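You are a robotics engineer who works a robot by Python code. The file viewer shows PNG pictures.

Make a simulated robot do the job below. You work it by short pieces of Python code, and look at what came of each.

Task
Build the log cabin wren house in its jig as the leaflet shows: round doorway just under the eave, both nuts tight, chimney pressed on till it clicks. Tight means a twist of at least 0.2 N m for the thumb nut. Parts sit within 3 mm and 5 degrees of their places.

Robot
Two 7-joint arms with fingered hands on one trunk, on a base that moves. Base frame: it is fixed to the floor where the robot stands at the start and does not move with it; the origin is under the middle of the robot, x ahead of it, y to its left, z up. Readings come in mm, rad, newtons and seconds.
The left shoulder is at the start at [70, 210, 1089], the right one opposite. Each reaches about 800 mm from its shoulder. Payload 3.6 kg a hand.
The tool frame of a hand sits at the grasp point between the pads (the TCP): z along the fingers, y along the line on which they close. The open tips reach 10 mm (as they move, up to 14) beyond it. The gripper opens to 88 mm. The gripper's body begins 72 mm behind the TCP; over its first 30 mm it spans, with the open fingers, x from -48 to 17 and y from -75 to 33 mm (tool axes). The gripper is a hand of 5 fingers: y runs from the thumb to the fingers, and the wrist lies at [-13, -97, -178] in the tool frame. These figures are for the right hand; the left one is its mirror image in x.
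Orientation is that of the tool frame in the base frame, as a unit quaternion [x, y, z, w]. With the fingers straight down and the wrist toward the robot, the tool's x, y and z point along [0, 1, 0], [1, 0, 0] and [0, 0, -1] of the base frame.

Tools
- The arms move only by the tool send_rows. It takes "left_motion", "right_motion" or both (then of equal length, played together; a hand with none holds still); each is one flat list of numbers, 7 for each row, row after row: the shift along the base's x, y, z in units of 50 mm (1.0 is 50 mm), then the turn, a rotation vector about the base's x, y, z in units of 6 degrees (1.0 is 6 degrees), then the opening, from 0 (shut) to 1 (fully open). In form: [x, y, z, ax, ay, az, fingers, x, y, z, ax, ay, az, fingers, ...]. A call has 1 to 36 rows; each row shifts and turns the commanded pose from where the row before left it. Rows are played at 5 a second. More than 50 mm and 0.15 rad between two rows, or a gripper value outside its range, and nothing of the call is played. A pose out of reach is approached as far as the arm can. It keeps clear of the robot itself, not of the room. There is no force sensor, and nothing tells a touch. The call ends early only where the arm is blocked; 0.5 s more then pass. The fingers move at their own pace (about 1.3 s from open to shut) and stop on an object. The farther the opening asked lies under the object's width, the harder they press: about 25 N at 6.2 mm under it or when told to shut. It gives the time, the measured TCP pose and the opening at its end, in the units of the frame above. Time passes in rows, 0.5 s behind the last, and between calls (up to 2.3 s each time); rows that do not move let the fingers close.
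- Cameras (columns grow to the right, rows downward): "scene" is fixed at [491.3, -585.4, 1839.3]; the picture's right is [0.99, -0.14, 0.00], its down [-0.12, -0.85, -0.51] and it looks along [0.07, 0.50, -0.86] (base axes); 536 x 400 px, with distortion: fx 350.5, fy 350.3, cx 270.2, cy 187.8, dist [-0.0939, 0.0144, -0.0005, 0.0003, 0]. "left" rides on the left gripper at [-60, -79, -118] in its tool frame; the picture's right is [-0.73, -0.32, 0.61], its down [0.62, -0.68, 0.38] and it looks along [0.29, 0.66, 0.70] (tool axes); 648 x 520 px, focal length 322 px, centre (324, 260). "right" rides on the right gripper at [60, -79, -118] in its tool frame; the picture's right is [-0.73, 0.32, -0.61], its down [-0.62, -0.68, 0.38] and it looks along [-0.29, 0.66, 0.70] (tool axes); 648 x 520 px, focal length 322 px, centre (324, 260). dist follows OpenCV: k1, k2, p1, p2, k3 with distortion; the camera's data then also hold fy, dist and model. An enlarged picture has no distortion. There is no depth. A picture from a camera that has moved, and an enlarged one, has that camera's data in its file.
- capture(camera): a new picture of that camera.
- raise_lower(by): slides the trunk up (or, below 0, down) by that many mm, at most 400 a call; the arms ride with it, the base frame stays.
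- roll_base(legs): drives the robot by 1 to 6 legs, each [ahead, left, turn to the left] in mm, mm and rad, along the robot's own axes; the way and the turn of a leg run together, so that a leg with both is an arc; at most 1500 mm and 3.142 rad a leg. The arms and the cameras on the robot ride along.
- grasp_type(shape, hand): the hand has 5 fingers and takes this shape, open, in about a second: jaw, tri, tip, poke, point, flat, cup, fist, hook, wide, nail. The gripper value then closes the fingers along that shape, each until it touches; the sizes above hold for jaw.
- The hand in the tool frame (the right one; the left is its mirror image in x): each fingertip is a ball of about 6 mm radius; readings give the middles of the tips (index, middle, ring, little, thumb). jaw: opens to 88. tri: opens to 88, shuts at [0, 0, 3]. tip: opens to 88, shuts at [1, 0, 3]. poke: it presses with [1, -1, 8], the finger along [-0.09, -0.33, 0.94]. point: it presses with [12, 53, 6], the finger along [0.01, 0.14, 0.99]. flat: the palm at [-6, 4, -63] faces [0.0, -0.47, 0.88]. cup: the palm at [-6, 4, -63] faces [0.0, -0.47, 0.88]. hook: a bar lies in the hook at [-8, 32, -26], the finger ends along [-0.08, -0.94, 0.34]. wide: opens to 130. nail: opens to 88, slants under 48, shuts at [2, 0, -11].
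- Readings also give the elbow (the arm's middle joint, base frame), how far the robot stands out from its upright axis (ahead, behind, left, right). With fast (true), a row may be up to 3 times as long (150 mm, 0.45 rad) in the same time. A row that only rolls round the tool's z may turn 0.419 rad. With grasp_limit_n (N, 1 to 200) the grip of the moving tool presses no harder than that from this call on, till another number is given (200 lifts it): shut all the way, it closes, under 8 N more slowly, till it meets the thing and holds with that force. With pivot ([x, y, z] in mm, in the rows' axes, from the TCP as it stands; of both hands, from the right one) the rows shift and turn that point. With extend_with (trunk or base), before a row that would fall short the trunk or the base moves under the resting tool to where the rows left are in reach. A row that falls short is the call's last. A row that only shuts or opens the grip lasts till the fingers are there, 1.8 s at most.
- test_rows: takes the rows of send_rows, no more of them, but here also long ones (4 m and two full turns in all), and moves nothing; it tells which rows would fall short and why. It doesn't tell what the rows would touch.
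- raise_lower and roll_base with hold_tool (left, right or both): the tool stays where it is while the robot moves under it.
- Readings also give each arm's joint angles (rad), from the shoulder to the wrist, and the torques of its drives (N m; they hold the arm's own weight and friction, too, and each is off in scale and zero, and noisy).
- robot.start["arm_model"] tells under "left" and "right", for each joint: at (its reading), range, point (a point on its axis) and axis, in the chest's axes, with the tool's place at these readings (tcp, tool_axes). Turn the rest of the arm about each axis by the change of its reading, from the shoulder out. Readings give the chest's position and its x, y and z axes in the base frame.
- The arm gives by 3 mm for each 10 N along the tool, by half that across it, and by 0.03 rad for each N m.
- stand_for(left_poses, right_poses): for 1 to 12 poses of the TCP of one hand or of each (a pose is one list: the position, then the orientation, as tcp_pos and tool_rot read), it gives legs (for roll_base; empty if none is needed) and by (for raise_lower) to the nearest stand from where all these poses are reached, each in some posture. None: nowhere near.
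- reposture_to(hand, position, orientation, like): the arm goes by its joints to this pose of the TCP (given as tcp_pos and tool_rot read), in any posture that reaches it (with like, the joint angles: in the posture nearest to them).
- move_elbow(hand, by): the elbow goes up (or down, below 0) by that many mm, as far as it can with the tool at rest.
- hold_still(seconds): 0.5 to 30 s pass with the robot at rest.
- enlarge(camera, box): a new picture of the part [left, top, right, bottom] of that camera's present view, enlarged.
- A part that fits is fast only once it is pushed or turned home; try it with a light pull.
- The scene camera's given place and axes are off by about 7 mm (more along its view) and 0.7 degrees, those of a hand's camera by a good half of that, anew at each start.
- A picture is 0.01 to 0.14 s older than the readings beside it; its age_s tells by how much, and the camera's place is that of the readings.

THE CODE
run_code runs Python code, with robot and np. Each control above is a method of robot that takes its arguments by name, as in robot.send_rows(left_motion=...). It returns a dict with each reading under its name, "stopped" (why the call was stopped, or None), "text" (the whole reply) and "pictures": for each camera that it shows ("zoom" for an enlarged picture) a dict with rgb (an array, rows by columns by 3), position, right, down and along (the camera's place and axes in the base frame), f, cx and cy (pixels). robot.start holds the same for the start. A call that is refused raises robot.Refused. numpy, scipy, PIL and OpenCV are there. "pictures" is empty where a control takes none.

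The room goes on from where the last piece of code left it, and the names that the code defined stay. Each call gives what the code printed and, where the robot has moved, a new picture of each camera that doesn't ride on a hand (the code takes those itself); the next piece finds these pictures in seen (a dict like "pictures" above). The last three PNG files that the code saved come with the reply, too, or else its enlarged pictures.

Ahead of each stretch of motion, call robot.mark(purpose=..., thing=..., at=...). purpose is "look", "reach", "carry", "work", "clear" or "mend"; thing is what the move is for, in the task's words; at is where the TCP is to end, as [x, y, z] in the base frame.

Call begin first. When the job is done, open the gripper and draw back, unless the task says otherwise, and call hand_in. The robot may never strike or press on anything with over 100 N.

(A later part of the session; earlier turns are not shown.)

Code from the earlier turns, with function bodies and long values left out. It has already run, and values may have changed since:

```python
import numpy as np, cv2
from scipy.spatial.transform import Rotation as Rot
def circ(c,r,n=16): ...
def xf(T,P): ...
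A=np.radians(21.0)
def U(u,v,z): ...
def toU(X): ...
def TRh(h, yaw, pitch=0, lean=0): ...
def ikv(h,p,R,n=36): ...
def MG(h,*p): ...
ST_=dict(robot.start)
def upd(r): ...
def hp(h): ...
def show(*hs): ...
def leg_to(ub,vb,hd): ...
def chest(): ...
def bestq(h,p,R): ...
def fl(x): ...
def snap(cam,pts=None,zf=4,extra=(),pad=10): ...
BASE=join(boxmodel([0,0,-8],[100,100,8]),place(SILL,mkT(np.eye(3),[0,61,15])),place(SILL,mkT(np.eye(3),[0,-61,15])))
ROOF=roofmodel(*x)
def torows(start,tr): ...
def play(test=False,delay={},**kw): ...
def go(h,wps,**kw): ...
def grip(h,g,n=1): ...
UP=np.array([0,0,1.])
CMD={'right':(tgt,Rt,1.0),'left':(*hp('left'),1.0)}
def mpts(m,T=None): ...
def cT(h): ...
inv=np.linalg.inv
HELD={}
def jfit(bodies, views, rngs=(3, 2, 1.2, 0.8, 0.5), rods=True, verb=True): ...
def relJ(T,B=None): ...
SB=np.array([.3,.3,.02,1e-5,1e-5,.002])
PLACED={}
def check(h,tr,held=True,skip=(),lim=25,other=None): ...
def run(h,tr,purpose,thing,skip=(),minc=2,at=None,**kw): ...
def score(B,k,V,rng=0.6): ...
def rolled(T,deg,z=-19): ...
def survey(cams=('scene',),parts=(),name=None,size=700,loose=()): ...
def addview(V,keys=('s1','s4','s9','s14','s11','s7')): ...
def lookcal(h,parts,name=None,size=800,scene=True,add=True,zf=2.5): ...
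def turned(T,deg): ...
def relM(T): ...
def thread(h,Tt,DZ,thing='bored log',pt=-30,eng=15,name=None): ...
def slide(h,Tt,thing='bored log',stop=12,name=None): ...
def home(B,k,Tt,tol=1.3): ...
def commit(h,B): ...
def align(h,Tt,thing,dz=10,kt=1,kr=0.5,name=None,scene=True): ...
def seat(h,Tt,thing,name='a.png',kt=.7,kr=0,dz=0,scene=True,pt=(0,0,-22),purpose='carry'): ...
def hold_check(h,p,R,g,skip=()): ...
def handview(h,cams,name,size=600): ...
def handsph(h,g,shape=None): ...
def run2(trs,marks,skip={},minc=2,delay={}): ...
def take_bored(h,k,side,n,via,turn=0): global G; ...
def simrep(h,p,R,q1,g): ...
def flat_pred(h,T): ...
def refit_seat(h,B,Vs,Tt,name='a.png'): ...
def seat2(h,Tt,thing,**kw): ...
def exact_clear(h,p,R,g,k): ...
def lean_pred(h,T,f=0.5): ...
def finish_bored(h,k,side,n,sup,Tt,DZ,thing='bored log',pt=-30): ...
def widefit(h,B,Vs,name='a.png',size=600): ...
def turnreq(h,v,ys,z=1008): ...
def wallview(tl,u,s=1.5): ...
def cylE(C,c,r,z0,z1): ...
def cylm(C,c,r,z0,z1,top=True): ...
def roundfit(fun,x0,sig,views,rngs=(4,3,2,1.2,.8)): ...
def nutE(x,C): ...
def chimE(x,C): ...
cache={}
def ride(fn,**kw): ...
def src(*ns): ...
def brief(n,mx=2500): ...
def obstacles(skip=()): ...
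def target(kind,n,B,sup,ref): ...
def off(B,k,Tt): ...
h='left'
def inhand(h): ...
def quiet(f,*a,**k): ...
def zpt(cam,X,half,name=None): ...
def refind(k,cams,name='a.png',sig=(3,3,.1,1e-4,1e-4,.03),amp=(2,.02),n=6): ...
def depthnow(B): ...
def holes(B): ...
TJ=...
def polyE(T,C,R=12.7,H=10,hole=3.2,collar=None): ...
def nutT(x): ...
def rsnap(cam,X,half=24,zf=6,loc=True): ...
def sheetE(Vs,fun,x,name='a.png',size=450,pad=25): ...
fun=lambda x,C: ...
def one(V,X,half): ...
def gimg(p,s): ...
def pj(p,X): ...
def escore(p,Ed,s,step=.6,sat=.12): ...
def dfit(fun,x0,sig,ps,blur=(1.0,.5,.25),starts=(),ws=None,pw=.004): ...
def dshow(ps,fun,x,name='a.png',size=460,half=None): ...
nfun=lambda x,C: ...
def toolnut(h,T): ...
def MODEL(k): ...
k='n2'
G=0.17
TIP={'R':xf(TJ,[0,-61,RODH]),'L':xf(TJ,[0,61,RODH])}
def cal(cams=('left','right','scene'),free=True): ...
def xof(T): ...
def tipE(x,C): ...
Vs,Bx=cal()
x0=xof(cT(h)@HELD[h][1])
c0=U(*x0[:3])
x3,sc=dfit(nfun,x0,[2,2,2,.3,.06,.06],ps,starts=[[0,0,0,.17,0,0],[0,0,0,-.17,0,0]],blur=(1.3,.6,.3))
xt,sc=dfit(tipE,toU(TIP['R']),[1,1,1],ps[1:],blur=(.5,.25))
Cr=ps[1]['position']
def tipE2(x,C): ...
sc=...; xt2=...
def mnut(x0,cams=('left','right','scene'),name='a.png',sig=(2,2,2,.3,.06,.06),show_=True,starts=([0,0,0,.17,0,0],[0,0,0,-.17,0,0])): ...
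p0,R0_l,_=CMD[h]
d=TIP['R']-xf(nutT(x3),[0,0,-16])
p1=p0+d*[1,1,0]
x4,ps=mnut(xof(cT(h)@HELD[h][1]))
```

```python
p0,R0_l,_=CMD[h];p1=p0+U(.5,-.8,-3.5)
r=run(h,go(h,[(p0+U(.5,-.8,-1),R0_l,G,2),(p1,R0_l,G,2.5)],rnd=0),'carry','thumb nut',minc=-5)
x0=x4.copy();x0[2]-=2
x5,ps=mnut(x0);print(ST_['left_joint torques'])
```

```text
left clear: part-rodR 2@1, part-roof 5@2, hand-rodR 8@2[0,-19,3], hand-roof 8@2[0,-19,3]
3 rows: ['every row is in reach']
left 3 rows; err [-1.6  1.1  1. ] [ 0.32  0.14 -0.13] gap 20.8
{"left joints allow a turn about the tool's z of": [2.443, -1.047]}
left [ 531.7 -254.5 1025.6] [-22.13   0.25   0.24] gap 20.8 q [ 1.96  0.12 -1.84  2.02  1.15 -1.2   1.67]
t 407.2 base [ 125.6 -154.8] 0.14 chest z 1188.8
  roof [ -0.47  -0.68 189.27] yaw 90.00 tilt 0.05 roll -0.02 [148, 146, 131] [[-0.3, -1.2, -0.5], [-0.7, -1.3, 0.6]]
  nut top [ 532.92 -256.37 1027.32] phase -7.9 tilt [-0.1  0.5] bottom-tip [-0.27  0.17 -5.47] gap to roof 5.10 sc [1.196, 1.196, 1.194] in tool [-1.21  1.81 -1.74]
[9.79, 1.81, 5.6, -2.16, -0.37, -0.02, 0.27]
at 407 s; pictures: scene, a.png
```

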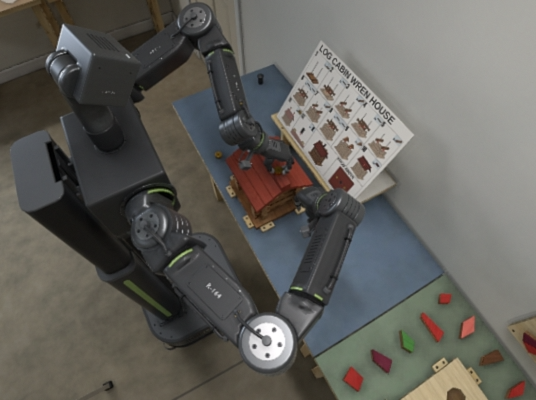

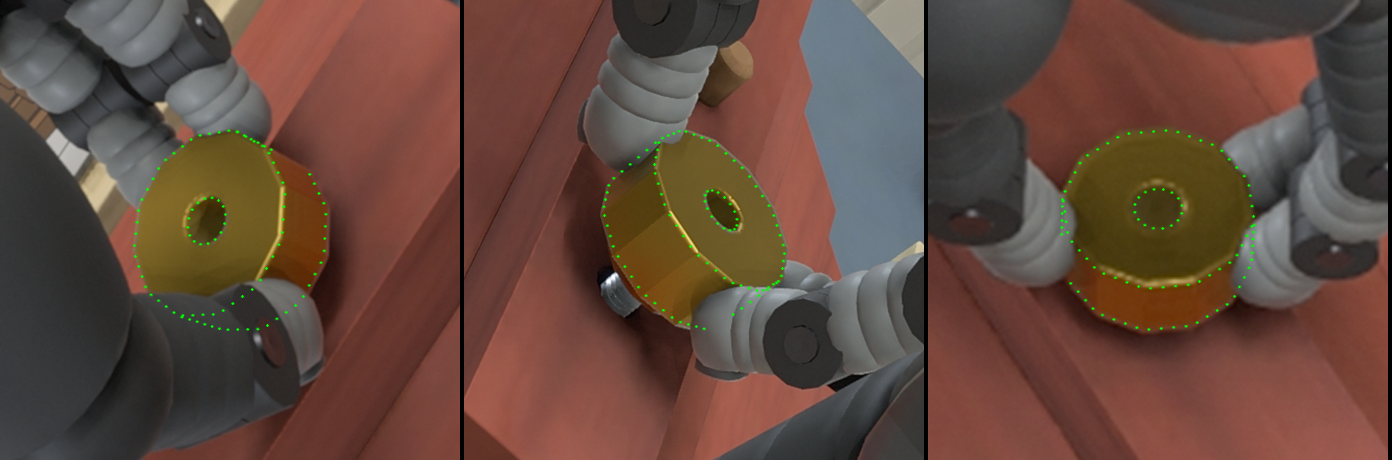

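```python
p0,R0_l,_=CMD[h];p1=p0+U(.1,-.1,-3)
r=run(h,go(h,[(p1,R0_l,G,2)],rnd=0),'carry','thumb nut',minc=-5)
x0=x5.copy();x0[2]-=1.5
x6,ps=mnut(x0);print(ST_['left_joint torques'])
```

```text
left clear: part-roof 2@2, part-rodR 2@2, hand-roof 5@2[0,-19,3], hand-rodR 7@2[0,-19,3]
3 rows: ['every row is in reach']
left 3 rows; err [-1.4 -0.2  2.5] [ 0.26 -0.01 -0.13] gap 20.9
{"left joints allow a turn about the tool's z of": [2.443, -1.047]}
left [ 532.  -256.  1024.1] [-22.13   0.08   0.24] gap 20.9 q [ 1.96  0.12 -1.84  2.03  1.14 -1.2   1.67]
t 407.9 base [ 125.6 -154.8] 0.14 chest z 1188.8
  roof [ -0.58  -0.71 189.28] yaw 90.01 tilt 0.04 roll -0.16 [148, 139, 135] [[0.3, -0.7, -0.4], [-0.5, -1.2, 1.1]]
  nut top [ 533.33 -256.25 1025.68] phase -7.8 tilt [-0.5 -0.2] bottom-tip [ 0.34  0.17 -7.12] gap to roof 3.45 sc [1.228, 1.228, 1.228] in tool [ 0.24  1.33 -1.58]
[9.19, 2.61, 4.85, -1.67, -0.04, -0.05, 0.22]
at 408 s; pictures: scene, a.png
```

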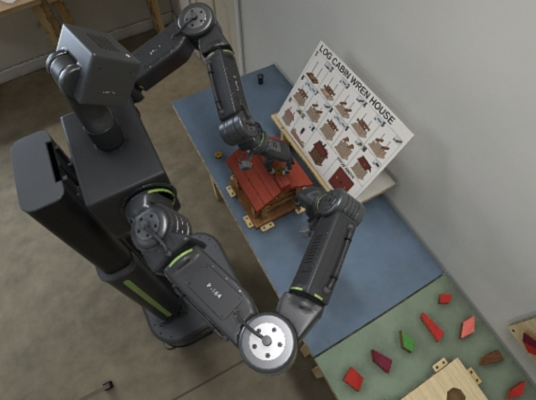

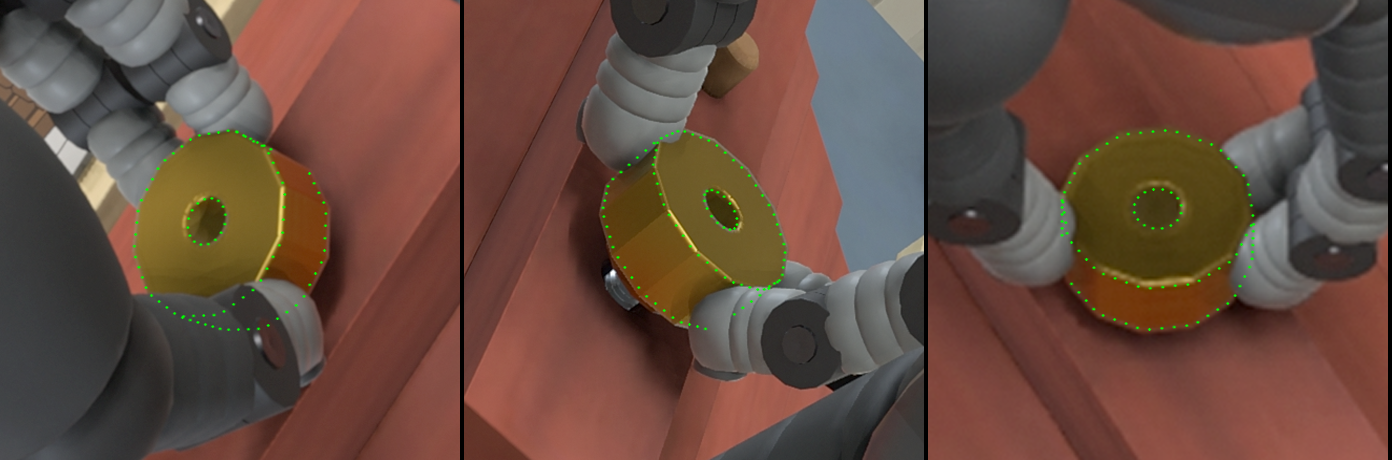

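```python
def yawd(R):return np.degrees(np.arctan2(R[1,1],R[0,1])-A)
def arc(h,ctr,oy,y0,y1,z0,z1,g,step=17):
    n=max(1,int(np.ceil(abs(y1-y0)/step)))+1;s=np.r_[.5,np.ones(max(n-2,0)),.5] if n>2 else np.ones(n);s=np.cumsum(s)/s.sum();out=[]
    for f in s:
        R=TRh(h,y0+(y1-y0)*f);out.append((np.r_[(ctr-R[:,1]*oy)[:2],z0+(z1-z0)*f],R,g))
    return out
p0,R0_l,_=CMD[h];OY=1.0;ctr=p0+R0_l[:,1]*OY;print(yawd(R0_l),toU(ctr-TIP['R']))
for y1 in(-150,-160,-170):
    tr=arc(h,ctr,OY,-22,y1,p0[2],p0[2]-.4,G,step=20)
    try:
        r=robot.test_rows(left_motion=torows(CMD[h],tr));print(y1,r['text'][:400])
    except Exception as ex:print(ex)
    check(h,tr,skip=['roof','rodR'],lim=50)
```

```text
-22.0000000000004 [1.27495368 0.39446882 4.81499778]
-150 every row is in reach
left fingertips at the last pose, as now bent (base frame): [[574.0, -55.0, 1019.0], [585.0, -65.0, 1019.0], [608.0, -57.0, 1077.0], [617.0, -63.0, 1081.0], [599.0, -35.0, 1020.0]]
left clear: part-rodR 2@0, hand-rodR 7@0[0,-19,3], part-GR 33@7, hand-GR 36@7[0,-19,3]
-160 every row is in reach
left fingertips at the last pose, as now bent (base frame): [[573.0, -52.0, 1019.0], [582.0, -64.0, 1019.0], [606.0, -61.0, 1077.0], [614.0, -68.0, 1081.0], [601.0, -37.0, 1020.0]]
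left clear: part-rodR 2@0, hand-rodR 7@0[0,-19,3], part-GR 33@7, hand-GR 36@7[0,-19,3]
-170 left hand would fall short: row 9 (row 9: joint 5, 6 at its end (1 is at the shoulder); short by 1.0 mm and 0.087 rad; the last pose is in reach with the trunk moved by 50.0 mm; with extend_with the robot looks for a place from which the rows are in reach)
left fingertips at the last pose, as now bent (base frame): [[572.0, -49.0, 1019.0], [579.0, -63.0, 1019.0], [604.0, -63.0, 1077.0], [610.0, -7
left clear: part-rodR 2@0, hand-rodR 7@0[0,-19,3], part-GR 33@8, hand-GR 36@8[0,-19,3]
at 408 s; pictures: scene
```

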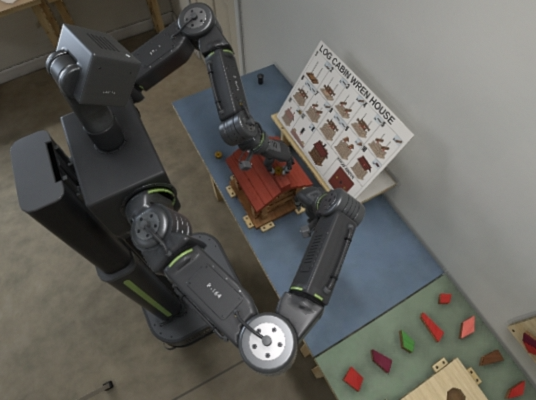

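```python
tr=arc(h,ctr,OY,-22,-154,p0[2],p0[2]-.4,G,step=8.5)
r=run(h,tr,'work','thumb nut',skip=['roof','rodR'],minc=-5);print(ST_['left_fingertips'],ST_['left_joint torques'])
x0=x6.copy();x0[2]-=.7;x0[3]=x6[3]-np.radians(132-120)
x7,ps=mnut(x0)
```

```text
left clear: part-rodR 2@0, hand-rodR 7@1[0,-19,3]
17 rows: ['every row is in reach']
left 17 rows; err [-1.2  1.3  2. ] [-0.25  0.07 -0.69] gap 20.9
{"left joints allow a turn about the tool's z of": [0.175, -1.745]}
left [ 534.  -254.5 1023.2] [-154.69   -0.17    0.19] gap 20.9 q [ 1.74  0.02 -1.77  1.27  2.45 -1.41 -1.58]
t 411.9 base [ 125.6 -154.8] 0.14 chest z 1186.8
[[-7.2, 14.9, 3.0], [8.3, 15.4, 2.5], [21.0, -3.3, -54.7], [30.6, -5.3, -58.7], [0.1, -15.9, 2.3]] [12.49, 0.22, 5.92, -1.94, 0.85, 0.44, 0.1]
  roof [ -0.59  -0.63 189.22] yaw 89.95 tilt 0.00 roll -0.05 [73, 129, 204] [[-0.8, 1.0, -0.3], [-0.7, -1.5, 0.6]]
  nut top [ 533.29 -256.86 1025.81] phase -16.9 tilt [-0.9 -0.5] bottom-tip [ 0.38 -0.55 -6.99] gap to roof 3.63 sc [0.87, 0.87, 0.854] in tool [ 1.88  1.66 -2.6 ]
at 412 s; pictures: scene, a.png
```

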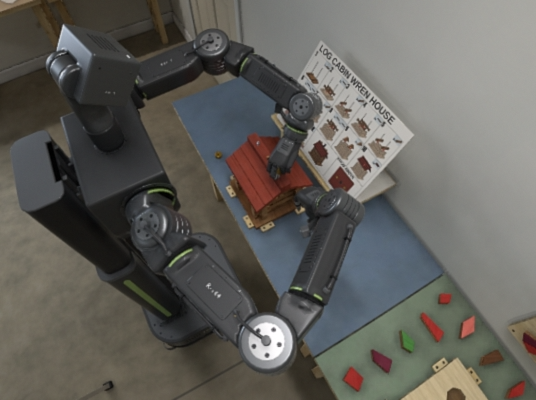

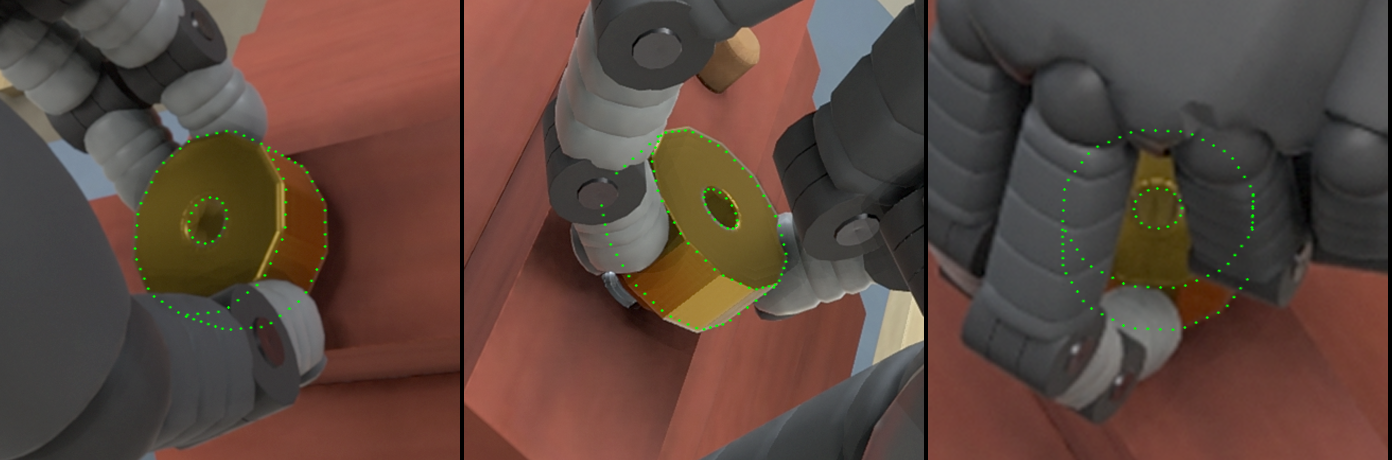

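```python
def back_rows(h,ctr,oy,y0,y1,z,g,step=16):
    # open, swing back by pure rolls about the tool's z
    p0=CMD[h][0];Ra=TRh(h,y0+6);Rb=TRh(h,y1-6);pm=np.r_[ctr[:2],z];Re=TRh(h,y1);n=int(np.ceil(abs(y1-y0-12)/step))
    return [(p0,CMD[h][1],g),(pm,Ra,g)]+[(pm,TRh(h,y0+6+(y1-y0-12)*(i+1)/n),g) for i in range(n)]+[(np.r_[(ctr-Re[:,1]*oy)[:2],z],Re,g)]
z=CMD[h][0][2]
for ys in(-5,10,25):
    tr=back_rows(h,ctr,OY,-154,ys,z,.48);tr+=[(tr[-1][0],tr[-1][1],G)]+arc(h,ctr,OY,ys,-154,z,z-.4,G,8.5)
    print(ys,len(tr));play(test=True,left=tr);check(h,tr,skip=['rodR'],lim=50)
    q=bestq(h,tr[0][0],TRh(h,ys));print(q[0],q[1].round(2))
```

```text
-5 32
32 rows: ["left hand would fall short: row 9, 10, 11, 12, 13, 14, 15, 16, 17, 18 (row 9: the arm would meet the robot's body; short by 0.0 mm and 0.157 rad; another posture of the arm reaches the last pose; with extend_with the robot looks for a place from which the rows are in reach)"]
left clear: part-roof 1@31, part-rodR 2@10, hand-roof 4@31[0,-19,3], hand-rodR 7@16[0,-19,3], part-GR 33@31, hand-GR 36@31[0,-19,3]
0.07920610591278043 [ 2.    0.01 -1.87  1.96  1.23 -1.33  1.94]
10 35
35 rows: ["left hand would fall short: row 9, 10, 11, 12, 13, 14, 15, 16, 17, 18, 19, 20, 21 (row 9: the arm would meet the robot's body; short by 0.0 mm and 0.157 rad; another posture of the arm reaches the last pose; with extend_with the robot looks for a place from which the rows are in reach)"]
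left clear: part-roof 1@34, part-rodR 1@11, hand-roof 4@34[0,-19,3], hand-rodR 7@18[0,-19,3], part-GR 33@34, hand-GR 36@34[0,-19,3]
-1.0 [-0.76 -2.9   1.01  1.88  1.62 -1.04  2.18]
25 38
38 rows: ["left hand would fall short: row 5, 6, 7, 8, 9, 10, 11, 12 (row 5: the arm would meet the robot's body; short by 0.0 mm and 0.401 rad; another posture of the arm reaches the last pose; with extend_with the robot looks for a place from which the rows are in reach)"]
left clear: part-roof 1@37, part-rodR 1@12, hand-roof 4@37[0,-19,3], hand-rodR 7@21[0,-19,3], part-GR 33@37, hand-otherhand 34@14[-66,-90,-132], hand-GR 36@37[0,-19,3]
-1.0 [-0.83 -2.87  1.06  1.77  1.71 -1.24  2.31]
at 412 s; pictures: scene
```

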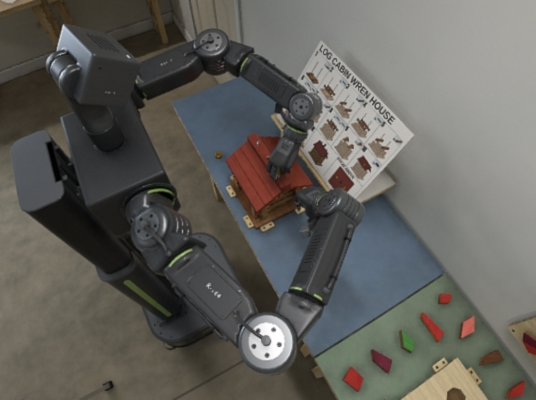

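```python
def stroke(ys,ye,dz=-.35,G=0.17,lim=None,gopen=.48,step=8.5,ctr_=None):
    c=ctr if ctr_ is None else ctr_;z=CMD[h][0][2];y0=yawd(CMD[h][1]);y0=y0-360 if y0>90 else y0
    tb=back_rows(h,c,OY,y0,ys,z,gopen);tb+=[(tb[-1][0],tb[-1][1],G)];ta=arc(h,c,OY,ys,ye,z,z+dz,G,step)
    r=robot.test_rows(left_motion=torows(CMD[h],(tb+ta)[:36]))
    if 'every row' not in r['text']:print(r['text'][:300]);return None
    robot.mark(purpose='work',thing='thumb nut',at=fl(ta[-1][0]))
    r=quiet(play,left=tb+ta,**({'grasp_limit_n':lim} if lim else {}));p,R=hp(h)
    print('  t',r['text'][:0],'err',toU(p-CMD[h][0]).round(1),'yaw %.1f'%yawd(R),'gap',ST_['left_finger_gap'],'stopped',r['stopped'],ST_['left_fingertips'][:2],ST_['left_fingertips'][4],ST_['left_joint torques'][4:]);return r
def hnut(x0,s,cams=('right',),name='a.png',ph=None):
    Vs,Bx=quiet(cal,cams,False);c0=U(*x0[:3]);ps=[one(V,c0-UP*8,30) for V in Vs];x0=x0.copy();x0[4:]=0
    x,sc=dfit(nfun,x0,[0,0,1.5,.4,0,0],ps,starts=[[0,0,0,.17,0,0],[0,0,0,-.17,0,0]],blur=(.8,.4,.2))
    print('  nut top z %.2f phase %.1f'%(x[2],np.degrees(x[3])),[float(v) for v in sc])
    if name:dshow(ps,nfun,x,name,half=1.1,size=520)
    return x,ps
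x7b,ps7=hnut(np.r_[533.2,-256.5,1025.7,x7[3],0,0],'R',name='b.png')
r=stroke(-22,-154)
if r:
    x0=x7b.copy();x0[3]-=np.radians(10);x0[2]-=.3;x8,ps8=hnut(x0,'R');show(h)
```

```text
nut top z 1025.81 phase -17.1 [0.335, 0.327, 0.327]
left hand would fall short: row 9, 10, 11, 12, 13, 14, 15 (row 9: the arm would meet the robot's body; short by 0.0 mm and 0.122 rad; another posture of the arm reaches the last pose; with extend_with the robot looks for a place from which the rows are in reach)
left fingertips at the last pose, as
at 412 s; pictures: scene, b.png
```

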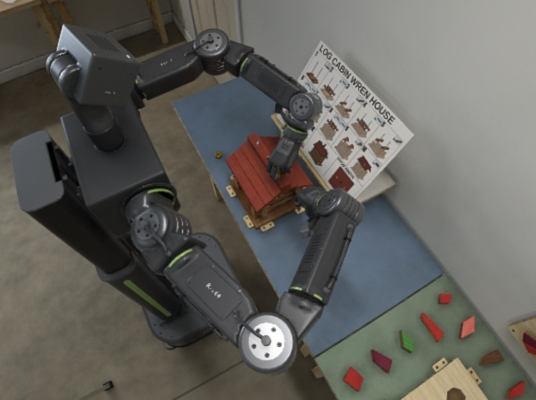

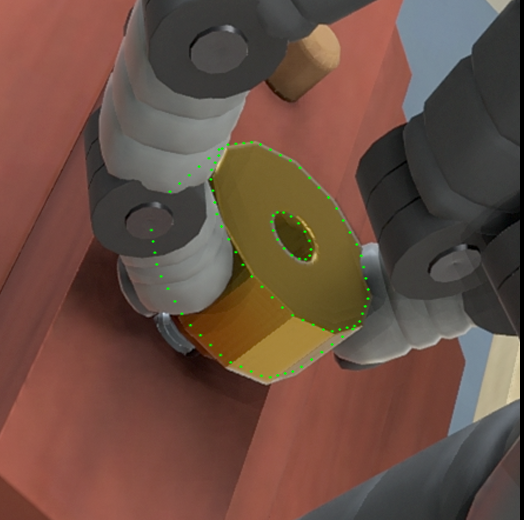

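```python
z=CMD[h][0][2]
for st in(16,12,8.5):
  for ys in(-15,-22,-30,-36):
    tr=back_rows(h,ctr,OY,-154,ys,z,.48,st);r=robot.test_rows(left_motion=torows(CMD[h],tr));print(st,ys,len(tr),r['text'].split('\n')[0][:140])
print(ST_['left_elbow'],toU(np.array(ST_['left_elbow'])))
```

```text
16 -15 11 left hand would fall short: row 9, 10, 11 (row 9: the arm would meet the robot's body; short by 0.0 mm and 0.227 rad; another posture of the
16 -22 11 left hand would fall short: row 9, 10, 11 (row 9: the arm would meet the robot's body; short by 0.0 mm and 0.122 rad; another posture of the
16 -30 10 left hand would fall short: row 9, 10 (row 9: the arm would meet the robot's body; short by 0.0 mm and 0.244 rad; another posture of the arm
16 -36 10 left hand would fall short: row 9, 10 (row 9: the arm would meet the robot's body; short by 0.0 mm and 0.14 rad; another posture of the arm 
12 -15 14 every row is in reach
12 -22 13 every row is in reach
12 -30 13 every row is in reach
12 -36 12 every row is in reach
8.5 -15 18 every row is in reach
8.5 -22 18 left hand would fall short: row 15, 16, 17, 18 (row 15: the arm would meet the robot's body; short by 0.0 mm and 0.105 rad; another posture 
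8.5 -30 17 left hand would fall short: row 15, 16, 17 (row 15: the arm would meet the robot's body; short by 0.0 mm and 0.105 rad; another posture of t
8.5 -36 16 every row is in reach
[447.9, 212.7, 1236.6] [ 494.3755359    38.05955211 1236.6       ]
at 412 s; pictures: scene
```

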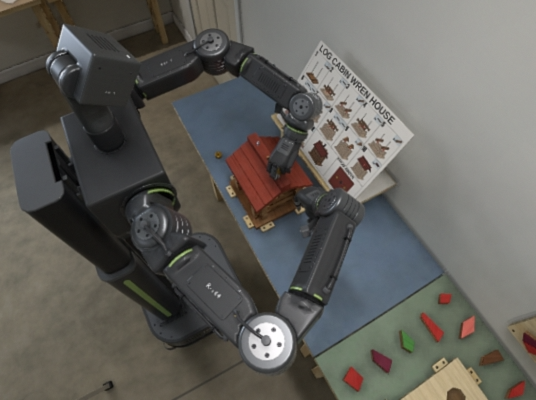

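```python
def stroke(ys,ye,dz=-.35,G=0.17,lim=None,gopen=.45,step=8.5,ctr_=None,turn=True):
    c=ctr if ctr_ is None else ctr_;z=CMD[h][0][2];y0=yawd(CMD[h][1]);y0=y0-360 if y0>90 else y0
    for st,dy in((12,0),(13,0),(11,0),(12,-6),(13,-6),(12,-12),(10,-12)):
        tb=back_rows(h,c,OY,y0,ys+dy,z,gopen,st);tb+=[(tb[-1][0],tb[-1][1],G)];ta=arc(h,c,OY,ys+dy,ye,z,z+dz,G,step) if turn else []
        r=robot.test_rows(left_motion=torows(CMD[h],(tb+ta)[:36]))
        if 'every row' in r['text']:break
    else:print(r['text'][:300]);return None
    robot.mark(purpose='work',thing='thumb nut',at=fl((tb+ta)[-1][0]))
    r=quiet(play,left=tb+ta,**({'grasp_limit_n':lim} if lim else {}));p,R=hp(h)
    print('  from',ys+dy,'rows',len(tb+ta),'err',toU(p-CMD[h][0]).round(1),'yaw %.1f'%yawd(R),'gap',ST_['left_finger_gap'],'stopped',r['stopped'],ST_['left_fingertips'][:2],ST_['left_fingertips'][4],ST_['left_joint torques'][4:]);r['turn']=ye-ys-dy;return r
r=stroke(-24,-154)
if r:
    x0=x7b.copy();x0[3]-=np.radians(8);x0[2]-=.3;x8,ps8=hnut(x0,'R');show(h)
```

```text
from -24 rows 31 err [-1.6  1.5  1.8] yaw -154.4 gap 20.9 stopped None [[-7.2, 14.9, 3.0], [8.3, 16.5, 3.6]] [-0.9, -15.9, 1.8] [1.21, 0.4, 0.12]
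  nut top z 1025.57 phase -19.0 [0.393, 0.393, 0.393]
left [ 533.6 -254.2 1022.7] [-1.5443e+02 -2.1000e-01  8.0000e-02] gap 20.9 q [ 1.73  0.02 -1.76  1.27  2.44 -1.41 -1.58]
t 420.9 base [ 125.6 -154.8] 0.14 chest z 1189.8
at 421 s; pictures: scene, a.png
```

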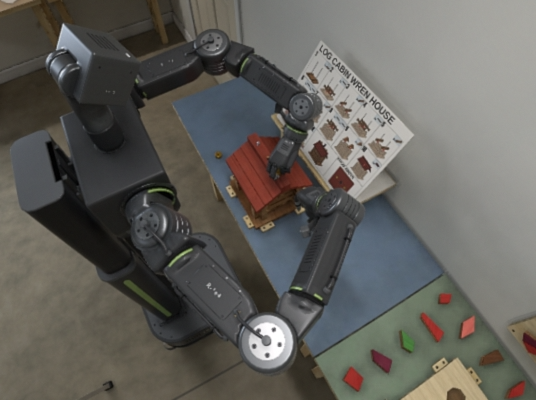

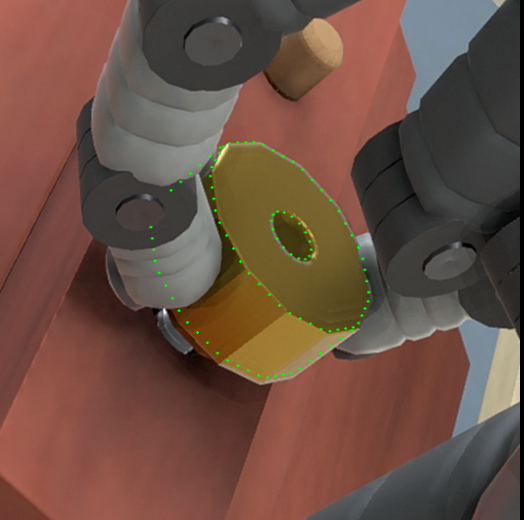

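```python
LOGN=[];x=x8.copy()
def runs(n,s,ys,ye,cams=('right',),**kw):
    global x
    for i in range(n):
        r=stroke(ys,ye,**kw)
        if not r or r['stopped']:return False
        x0=x.copy();x0[3]=(x0[3]+np.radians(r['turn']+3)+np.pi/12)%(np.pi/6)-np.pi/12;x0[2]+=r['turn']/360;zp=x[2]
        x,ps=hnut(x0,s,cams);print('   expected phase %.1f; dz %.2f'%(np.degrees(x0[3]),x[2]-zp));LOGN.append(x.copy())
    show(h);return True
runs(3,'R',-22,-154)
```

```text
from -22 rows 31 err [-2.8 -0.3  1.7] yaw -51.5 gap 40.0 stopped None [[-7.2, 25.2, 3.2], [8.3, 26.9, 3.8]] [-0.2, -26.6, 2.4] [0.14, 0.33, 0.18]
  nut top z 1025.34 phase 10.3 [0.452, 0.452, 0.452]
   expected phase 2.0; dz -0.24
left hand would fall short: row 2, 3, 4, 5, 6, 7, 8, 9, 10, 11, 12, 13, 14, 15, 16, 17, 18, 19, 20, 21, 22, 23, 24, 25, 26, 27, 28, 29, 30 (row 2: the arm would meet the robot's body; short by 1.0 mm and 0.105 rad; another posture of the arm reaches the last pose; with extend_with the robot looks fo
at 425 s; pictures: scene, a.png
```

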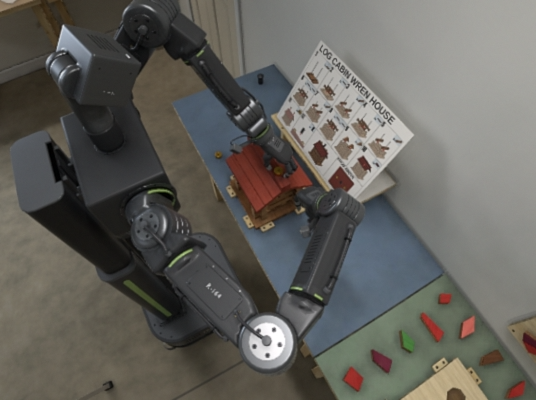

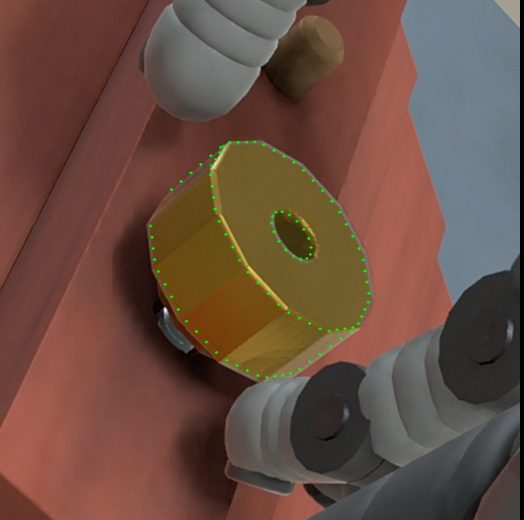

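```python
show();print(ST_['left_elbow'])
STS=np.array([[u_,v_,t_,0] for u_ in(125,110) for v_ in(-153,-200,-240,-280) for t_ in(100,160)],float);cache.clear()
print(' '*8,*['%3d/%4d/%3d'%tuple(s[:3]) for s in STS])
for y_ in(40,25,10,-10,-30,-60,-90,-140,-155,-170):print('%-8s'%y_,*['%12.2f'%m for m in MG('left',533,-256,1022,y_,0,0)])
print('Rpark   ',*['%12.2f'%m for m in MG('right',524,-410,1036,88,0,0)])
```

```text
left [ 532.4 -256.  1022.2] [-5.151e+01  1.000e-02 -2.600e-01] gap 40.0 q [ 2.64 -0.28 -2.51  2.02  2.34  0.09  0.56]
right [ 523.7 -410.7 1035.1] [ 8.789e+01 -6.000e-02  3.400e-01] gap 31.5 q [ 1.93  1.37 -1.88  2.02  2.18 -1.19 -1.  ]
t 424.9 base [ 125.6 -154.8] 0.14 chest z 1189.1
[345.4, 90.1, 1431.6]
         125/-153/100 125/-153/160 125/-200/100 125/-200/160 125/-240/100 125/-240/160 125/-280/100 125/-280/160 110/-153/100 110/-153/160 110/-200/100 110/-200/160 110/-240/100 110/-240/160 110/-280/100 110/-280/160
40              -1.00        -1.00        -1.00        -1.00        -0.14        -0.27         0.02         0.02        -1.00        -1.00        -0.68        -0.64        -0.13        -0.27         0.02         0.02
25              -1.00        -1.00        -0.18        -0.32         0.11        -0.05         0.27         0.10        -1.00        -1.00        -0.17        -0.30         0.12        -0.04         0.28         0.26
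10              -1.00        -1.00         0.08        -0.08         0.36         0.19         0.26         0.24        -1.00        -0.40         0.09         0.08         0.34         0.21         0.29         0.23
-10              0.13         0.11         0.39         0.37         0.28         0.30         0.19         0.21         0.28         0.14         0.43         0.38         0.33         0.34         0.24         0.26
-30              0.48         0.46         0.36         0.37         0.27         0.28         0.19         0.21         0.51         0.48         0.41         0.42         0.32         0.33         0.24         0.26
-60              0.53         0.54         0.42         0.44         0.35         0.36         0.29         0.31         0.58         0.60         0.48         0.49         0.40         0.42         0.35         0.36
-90              0.66         0.70         0.60         0.61         0.53         0.54         0.48         0.49         0.66         0.69         0.65         0.67         0.59         0.60         0.54         0.55
-140             0.24         0.30         0.24         0.30         0.22         0.32         0.25         0.33         0.20         0.26         0.19         0.28         0.22         0.31         0.21         0.29
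-155            -0.01         0.04         0.11         0.18         0.11         0.18         0.10         0.19        -0.13        -1.00         0.06         0.13         0.06         0.15         0.10         0.18
-170            -1.00        -1.00        -0.06         0.01        -0.00         0.08        -0.00         0.08        -1.00        -1.00        -0.11        -0.10        -0.04         0.03        -0.01         0.09
Rpark            0.28         0.37         0.40         0.44         0.40         0.41         0.39         0.39         0.27         0.35         0.38         0.47         0.47         0.47         0.45         0.45
at 425 s; pictures: none, as the robot has not moved
```

```python
p,R=hp(h);CMD[h]=(p-U(-1.2,0,1),TRh(h,yawd(R)+.3),.45)
robot.mark(purpose='mend',thing='thumb nut',at=fl(p))
r=play(left=grip(h,.62));show(h)
cm={k_:CMD[k_] for k_ in CMD};pb={k_:hp(k_) for k_ in CMD}
r=upd(robot.roll_base(legs=[leg_to(122,-243,0.14)],hold_tool='both'));print(r['stopped'],r['text'][:200]);show()
for k_ in CMD:print(k_,toU(hp(k_)[0]-pb[k_][0]).round(1),np.degrees(Rot.from_matrix(hp(k_)[1]@pb[k_][1].T).as_rotvec()).round(2))
```

```text
left 1 rows; err [-1.   0.2  0.8] [-0.17  0.32 -0.46] gap 52.0
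{"left joints allow a turn about the tool's z of": [1.92, 0.0]}
left [ 532.6 -255.9 1022. ] [-51.67   0.07  -0.36] gap 52.0 q [ 2.64 -0.28 -2.51  2.02  2.34  0.09  0.56]
t 425.6 base [ 125.6 -154.8] 0.14 chest z 1189.1
None time_s: 427.4
left_tcp_pos: [588.9, -46.7, 1021.3]
left_tool_rot: [0.867, 0.498, -0.003, 0.001]
left_finger_gap: 52.1
left_shape: tri
left_fingertips: [[-6.3, 32.7, 2.7], [7.2, 33.1, 3.6], [20.9, -4.7
left [ 533.  -254.6 1021.3] [-51.25   0.07  -0.36] gap 52.1 q [ 2.62 -0.13 -2.56  2.13  2.7   0.12  0.06]
right [ 523.2 -409.7 1035.9] [8.8e+01 6.0e-02 3.6e-01] gap 31.5 q [ 1.91  1.27 -1.87  2.08  2.15 -1.09 -0.86]
t 427.4 base [ 119.2 -198.9] 0.37 chest z 1189.3
right [-0.8  0.7  0.8] [-0.11 -0.02  0.13]
left [ 0.5  1.2 -0.7] [0.   0.   0.41]
at 427 s; pictures: scene
```

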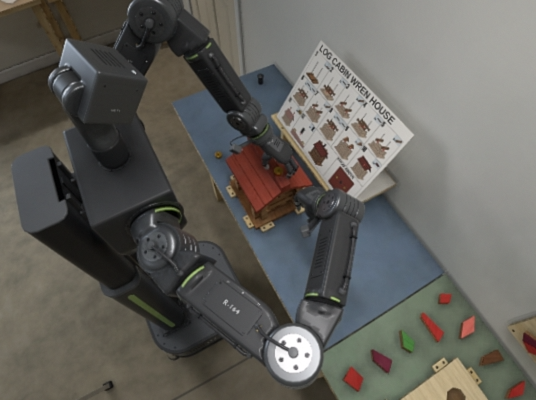

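```python
print([l for l in r['text'].split('\n') if not l.startswith(('left_','right_'))])
c_,Rc_=chest();p,R=hp(h);q=np.array(ST_['left_joint angles'])
mg,qq,el=ikv(h,(Rc_.T@(p-c_))[None],(Rc_.T@R)[None],72)
print(mg.shape,qq.shape)
for i in range(mg.shape[1]):
    if mg[0,i]>-.3:print(i,round(mg[0,i],2),qq[0,i].round(2),toU(Rc_@el[0,i]+c_).round() if np.ndim(el[0,i]) else el[0,i])
```

```text
['time_s: 427.4', 'trunk travel left (down, up): [-725.0, 215.0]', 'robot x, y, heading: [182.6, -143.0, 0.373]', 'stands out: [465.0, 267.0, 269.0, 565.0]', 'chest position: [187.2, -142.3, 1189.3]', 'chest axes: [[0.9321, 0.3622, -0.0026], [-0.3622, 0.9321, 0.0007], [0.0027, 0.0003, 1.0]]', 'cut short: leg 1']
(1, 72) (1, 72, 7)
0 0.36 [ 2.24  0.26 -2.2   2.12  1.23 -0.5   1.21] [ 439.   68. 1363.]
1 0.3 [ 2.3   0.21 -2.26  2.12  1.22 -0.43  1.27] [ 430.   55. 1378.]
2 0.25 [ 2.36  0.16 -2.32  2.12  1.19 -0.36  1.34] [ 421.   41. 1392.]
3 0.19 [ 2.41  0.11 -2.37  2.12  1.14 -0.28  1.44] [ 412.   26. 1404.]
4 0.14 [ 2.46  0.06 -2.42  2.12  1.04 -0.21  1.59] [ 401.   10. 1414.]
5 0.1 [ 2.51  0.   -2.47  2.12  0.82 -0.15  1.84] [ 391.   -6. 1423.]
55 -0.26 [ 0.96  0.25 -0.93  2.12  0.85 -1.67  0.51] [ 449.   67. 1031.]
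56 -0.2 [ 1.03  0.3  -1.    2.12  0.89 -1.61  0.56] [ 456.   78. 1048.]
57 -0.14 [ 1.1   0.34 -1.06  2.12  0.93 -1.55  0.61] [ 462.   89. 1066.]
58 -0.07 [ 1.17  0.37 -1.13  2.12  0.97 -1.49  0.65] [ 467.   98. 1084.]
59 -0.01 [ 1.24  0.4  -1.21  2.12  1.   -1.42  0.69] [ 471.  106. 1104.]
60 0.06 [ 1.32  0.42 -1.28  2.12  1.03 -1.36  0.74] [ 474.  112. 1124.]
61 0.13 [ 1.4   0.44 -1.36  2.12  1.06 -1.29  0.78] [ 476.  117. 1145.]
62 0.19 [ 1.48  0.45 -1.44  2.12  1.09 -1.22  0.81] [ 478.  120. 1166.]
63 0.26 [ 1.56  0.46 -1.53  2.12  1.12 -1.15  0.85] [ 478.  122. 1187.]
64 0.33 [ 1.64  0.46 -1.61  2.12  1.14 -1.08  0.89] [ 477.  122. 1209.]
65 0.4 [ 1.72  0.45 -1.69  2.12  1.16 -1.01  0.93] [ 476.  120. 1230.]
66 0.4 [ 1.81  0.44 -1.77  2.12  1.18 -0.94  0.96] [ 473.  117. 1251.]
67 0.4 [ 1.89  0.42 -1.85  2.12  1.2  -0.87  1.  ] [ 470.  113. 1272.]
68 0.4 [ 1.96  0.4  -1.93  2.12  1.21 -0.79  1.04] [ 465.  106. 1292.]
69 0.4 [ 2.04  0.37 -2.    2.12  1.22 -0.72  1.08] [ 460.   99. 1311.]
70 0.4 [ 2.11  0.34 -2.07  2.12  1.23 -0.65  1.12] [ 454.   90. 1330.]
71 0.4 [ 2.17  0.3  -2.14  2.12  1.23 -0.57  1.16] [ 446.   79. 1347.]
at 427 s; pictures: none, as the robot has not moved
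```

```python
p0,R0_l,_=CMD[h];z=p0[2];ys=yawd(R0_l);ps_=np.r_[(ctr-R0_l[:,1]*OY)[:2],z]
tr=[(ps_,R0_l,.45),(ps_,R0_l,G)]+arc(h,ctr,OY,ys,-145,z,z-.3,G,8.5)
r=run(h,tr,'work','thumb nut',skip=['roof','rodR'],minc=-5);print([l for l in r['text'].split('\n') if not l.startswith(('left_','right_'))][5:],ST_['left_elbow'])
x0=x.copy();x0[2]-=.26;x0[3]=(x0[3]+np.radians(-145-ys)+np.pi/12)%(np.pi/6)-np.pi/12;x,ps=hnut(x0,'R')
```

```text
left clear: part-rodR 2@0, hand-rodR 7@1[0,-19,3]
15 rows: ['every row is in reach']
left 15 rows; err [-1.  -0.2  1.3] [-0.06  0.48  0.17] gap 19.2
{"left joints allow a turn about the tool's z of": [0.349, -1.571]}
left [ 534.1 -255.8 1022.2] [-144.83   -0.43   -0.23] gap 19.2 q [ 1.76  0.22 -1.79  1.48  2.43 -1.29 -1.46]
t 432.0 base [ 119.3 -198.8] 0.37 chest z 1190.2
['chest position: [188.4, -144.0, 1190.2]', 'chest axes: [[0.9321, 0.3621, -0.0035], [-0.3621, 0.9321, 0.0021], [0.004, -0.0006, 1.0]]'] [438.1, 227.8, 1243.9]
  nut top z 1025.23 phase 7.5 [0.322, 0.322, 0.321]
at 432 s; pictures: scene, a.png
```

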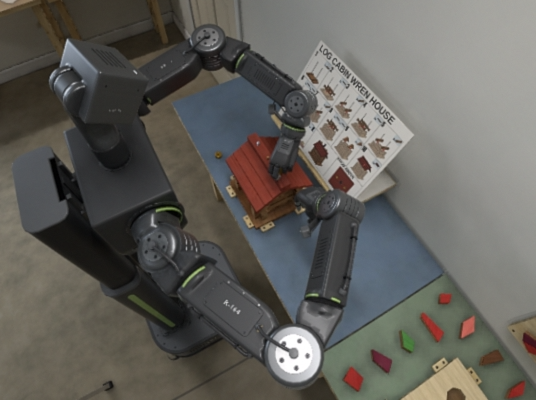

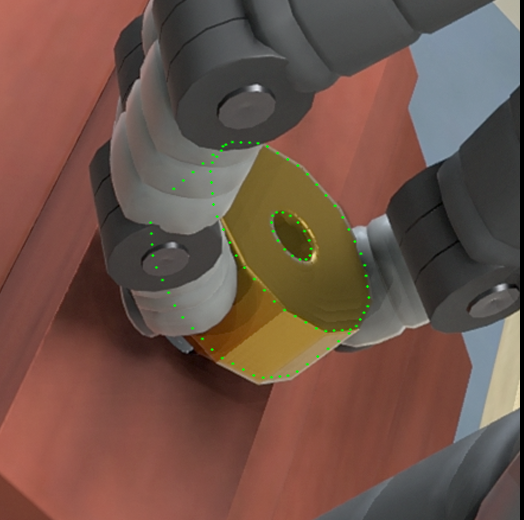

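```python
z=CMD[h][0][2]
for st in(20,16,12,8.5):
    o=[]
    for ys in(10,0,-15,-30,-45,-60):
        tr=back_rows(h,ctr,OY,-145,ys,z,.45,st);r=robot.test_rows(left_motion=torows(CMD[h],tr));t=r['text'].split('\n')[0];o.append('%d:%s'%(ys,'ok' if 'every' in t else t[t.find('('):][:46]))
    print(st,o)
print(r.keys())
```

```text
20 ['10:ok', '0:ok', '-15:ok', '-30:ok', '-45:ok', '-60:ok']
16 ['10:ok', '0:ok', '-15:ok', '-30:ok', '-45:ok', '-60:ok']
12 ['10:ok', '0:ok', '-15:ok', '-30:ok', '-45:ok', '-60:ok']
8.5 ['10:ok', '0:ok', '-15:ok', '-30:ok', '-45:ok', '-60:ok']
dict_keys(['stopped', 'text', 'every row is in reach', 'left fingertips at the last pose, as now bent (base frame)', 'pictures'])
at 432 s; pictures: scene
```

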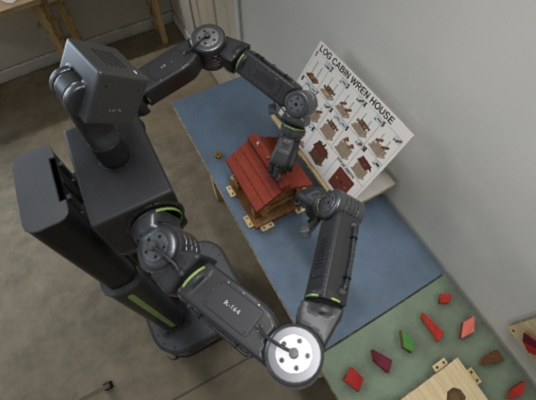

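```python
def yd(R):
    y=yawd(R);return y-360 if y>100 else y
def swing(ys,gopen=.45,st=14):
    z=CMD[h][0][2];tb=back_rows(h,ctr,OY,yd(CMD[h][1]),ys,z,gopen,st)
    r=robot.test_rows(left_motion=torows(CMD[h],tb))
    if 'every row' not in r['text']:print(r['text'][:200]);return None
    robot.mark(purpose='work',thing='thumb nut',at=fl(tb[-1][0]));r=quiet(play,left=tb);p,R=hp(h)
    if abs(yd(R)-ys)>2:
        print('  SHORT',yd(R),[l for l in r['text'].split('\n') if not l.startswith(('left_','right_'))][7:]);CMD[h]=(np.r_[ctr[:2],z],TRh(h,yd(R)+.3),gopen);r['short']=True
    return r
def twist(ye,G=.17,lim=None,step=8.5,pitch_=1.0):
    p0,R0_,_=CMD[h];ys=yd(R0_);ta=[(p0,R0_,G)]+arc(h,ctr,OY,ys,ye,p0[2],p0[2]+(ye-ys)/360*pitch_,G,step)
    r=robot.test_rows(left_motion=torows(CMD[h],ta))
    if 'every row' not in r['text']:print(r['text'][:200]);return None
    robot.mark(purpose='work',thing='thumb nut',at=fl(ta[-1][0]));r=quiet(play,left=ta,**({'grasp_limit_n':lim} if lim else {}));p,R=hp(h);r['turn']=ye-ys
    print('  twist %.0f err'%(ye-ys),toU(p-CMD[h][0]).round(1),'yaw %.1f'%yd(R),'gap',ST_['left_finger_gap'],r['stopped'],ST_['left_fingertips'][:2],ST_['left_fingertips'][4],'q',np.round(ST_['left_joint angles'],2)[4:],'tq',ST_['left_joint torques'][4:]);return r
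def wrap30(a):return (a+np.pi/12)%(np.pi/6)-np.pi/12
LASTT=0
def cycle(n,s,ys,ye,cams=('right',),**kw):
    global x,LASTT
    for i in range(n):
        r=twist(ye,**kw)
        if not r or r['stopped'] or abs(yd(hp(h)[1])-ye)>3:return False
        t=r['turn'];r=swing(ys)
        if not r:return False
        x0=x.copy();x0[3]=wrap30(x0[3]+np.radians(t+3));x0[2]+=t/360*.7;zp=x[2]
        x,ps=hnut(x0,s,cams);print('   expected phase %.1f; dz %.2f'%(np.degrees(x0[3]),x[2]-zp))
        if r.get('short') or x[2]-zp>t/360*.45:return False
    return True
r=swing(0);show(h);x,ps=hnut(x,'R')
if r and not r.get('short'):print(cycle(2,'R',0,-150));show(h)
```

```text
left [ 530.8 -254.2 1022.8] [ 0.03 -0.01 -0.41] gap 39.9 q [ 2.15  0.09 -2.    2.1   1.28 -1.23  2.08]
t 436.6 base [ 119.2 -198.9] 0.37 chest z 1189.5
  nut top z 1025.14 phase 8.3 [0.46, 0.46, 0.459]
  twist -150 err [-1.1 -0.7  1.5] yaw -149.9 gap 21.1 None [[-6.9, 16.3, 3.1], [7.3, 14.5, 2.3]] [0.8, -15.8, 1.9] q [ 2.4  -1.37 -1.52] tq [1.28, -1.18, 0.41]
  nut top z 1024.28 phase 9.8 [0.458, 0.458, 0.45]
   expected phase 11.3; dz -0.86
  twist -150 err [-0.7  1.4  2.7] yaw -150.2 gap 19.9 None [[-7.7, 14.7, 2.9], [6.9, 16.2, 2.4]] [-0.3, -16.4, 2.5] q [ 2.38 -1.38 -1.51] tq [0.85, -0.48, 0.26]
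left hand would fall short: row 10, 11, 12, 13 (row 10: joint 3, 5 at its end (1 is at the shoulder); short by 2.0 mm and 0.244 rad; another posture of the arm reaches the last pose; with extend_with 
False
left [ 534.5 -254.2 1022.8] [-150.15   -0.18   -0.18] gap 19.9 q [ 1.72  0.2  -1.74  1.44  2.38 -1.38 -1.51]
t 451.5 base [ 119.3 -198.8] 0.37 chest z 1190.7
at 452 s; pictures: scene, a.png
```

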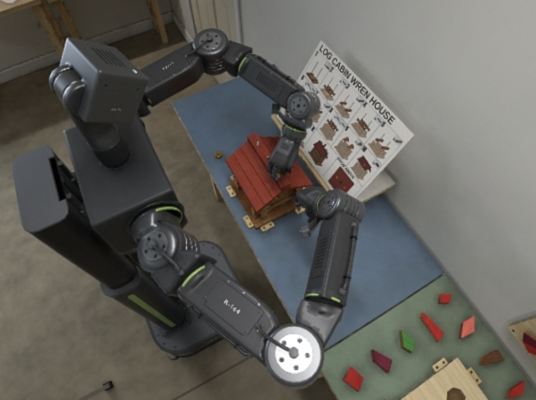

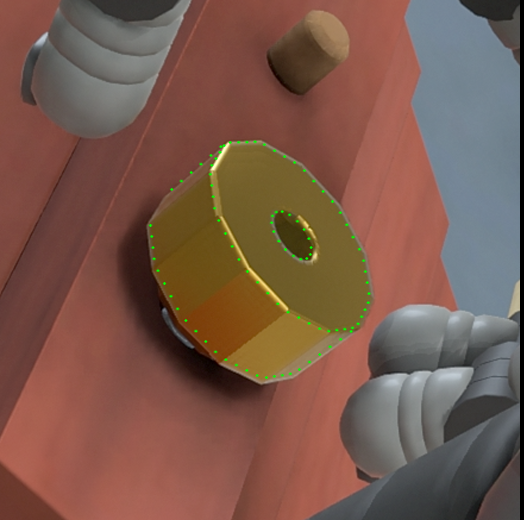

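```python
_swing=swing
def swing(ys,gopen=.45):
    z=CMD[h][0][2];ok=[]
    for st in(14,12,16,10,18,8.5,20):
        if 'every row' in robot.test_rows(left_motion=torows(CMD[h],back_rows(h,ctr,OY,yd(CMD[h][1]),ys,z,gopen,st)))['text']:ok.append(st)
    print('  speeds ok',ok)
    return _swing(ys,gopen,ok[0]) if ok else None
r=swing(0)
if r:
    show(h);x0=x.copy();x0[2]-=.5;x,ps=hnut(x0,'R')
```

```text
speeds ok []
at 452 s; pictures: scene
```

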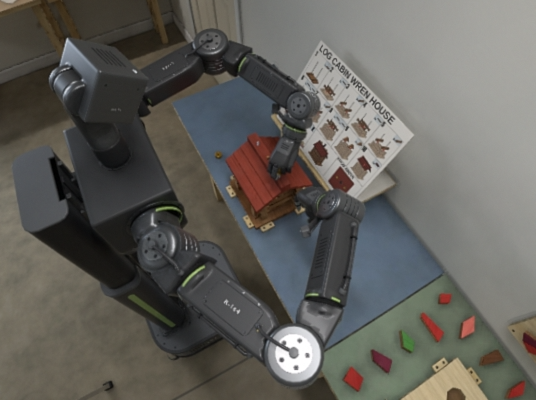

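```python
def back2(y0,y1,z,g,pit=0,lean=0,step=8.2):
    n=int(np.ceil(abs(y1-y0)/step));out=[(CMD[h][0],CMD[h][1],g)]
    for i in range(1,n+1):
        f=i/n;b=np.sin(np.pi*f);R=TRh(h,y0+(y1-y0)*f,pit*b,lean*b);Ru=TRh(h,y0+(y1-y0)*f);out.append((np.r_[(ctr-Ru[:,1]*OY)[:2],z],R,g))
    return out
z=CMD[h][0][2]
def tt(tr):
    t=robot.test_rows(left_motion=torows(CMD[h],tr))['text'].split('\n')[0];return 'ok' if 'every' in t else t[t.find('('):][:40]
for pit,le in((0,0),(6,0),(-6,0),(0,6),(0,-6),(6,6),(6,-6),(10,0)):print(pit,le,tt(back2(-150,0,z,.45,pit,le)))
for ys in(-15,-30,-45,-60):print(ys,tt(back_rows(h,ctr,OY,-150,ys,z,.45,14)))
```

```text
0 0 (row 15: joint 3, 5 at its end (1 is at 
6 0 (row 14: joint 3, 5 at its end (1 is at 
-6 0 ok
0 6 (row 15: joint 3, 5 at its end (1 is at 
0 -6 (row 14: joint 3, 5 at its end (1 is at 
6 6 (row 15: joint 3, 5 at its end (1 is at 
6 -6 (row 14: joint 3, 5 at its end (1 is at 
10 0 (row 14: joint 3, 5 at its end (1 is at 
-15 (row 10: joint 3, 5 at its end (1 is at 
-30 (row 10: joint 3, 5 at its end (1 is at 
-45 (row 10: joint 3, 5 at its end (1 is at 
-60 ok
at 452 s; pictures: scene
```

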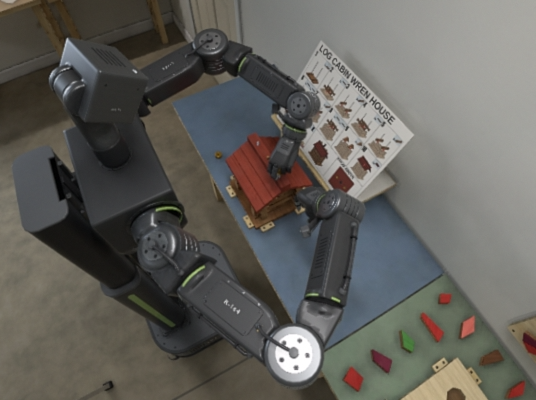

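```python
def back2(y0,y1,z,g,pit=0,lean=0,step=8.2):
    n=int(np.ceil(abs(y1-y0)/step));out=[(CMD[h][0],CMD[h][1],g)]
    for i in range(1,n+1):
        f=i/n;b=np.sin(np.pi*f);R=TRh(h,y0+(y1-y0)*f,pit*b,lean*b);Ru=TRh(h,y0+(y1-y0)*f);out.append((np.r_[(ctr-Ru[:,1]*OY)[:2],z+abs(pit)*b*.45],R,g))
    return out
def swing(ys,gopen=.45):
    z=CMD[h][0][2]
    for pit in(-7,-9,-5,0):
        tb=back2(yd(CMD[h][1]),ys,z,gopen,pit)
        if tt(tb)=='ok':break
    else:print('no swing');return None
    robot.mark(purpose='work',thing='thumb nut',at=fl(tb[-1][0]));r=quiet(play,left=tb);p,R=hp(h)
    if abs(yd(R)-ys)>2:
        print('  SHORT',yd(R),[l for l in r['text'].split('\n') if not l.startswith(('left_','right_'))][7:]);CMD[h]=(p+U(1.2,0,-1),R,gopen);r['short']=True
    return r
r=swing(0)
if r:
    show(h);x0=x.copy();x0[2]-=.5;x,ps=hnut(x0,'R')
```

```text
left [ 531.2 -254.6 1021.6] [ 0.19 -0.13 -0.19] gap 38.9 q [ 2.39 -0.06 -2.18  2.09  1.4  -0.94  2.15]
t 457.1 base [ 119.2 -198.9] 0.37 chest z 1189.7
  nut top z 1023.84 phase 13.2 [0.448, 0.448, 0.447]
at 457 s; pictures: scene, a.png
```

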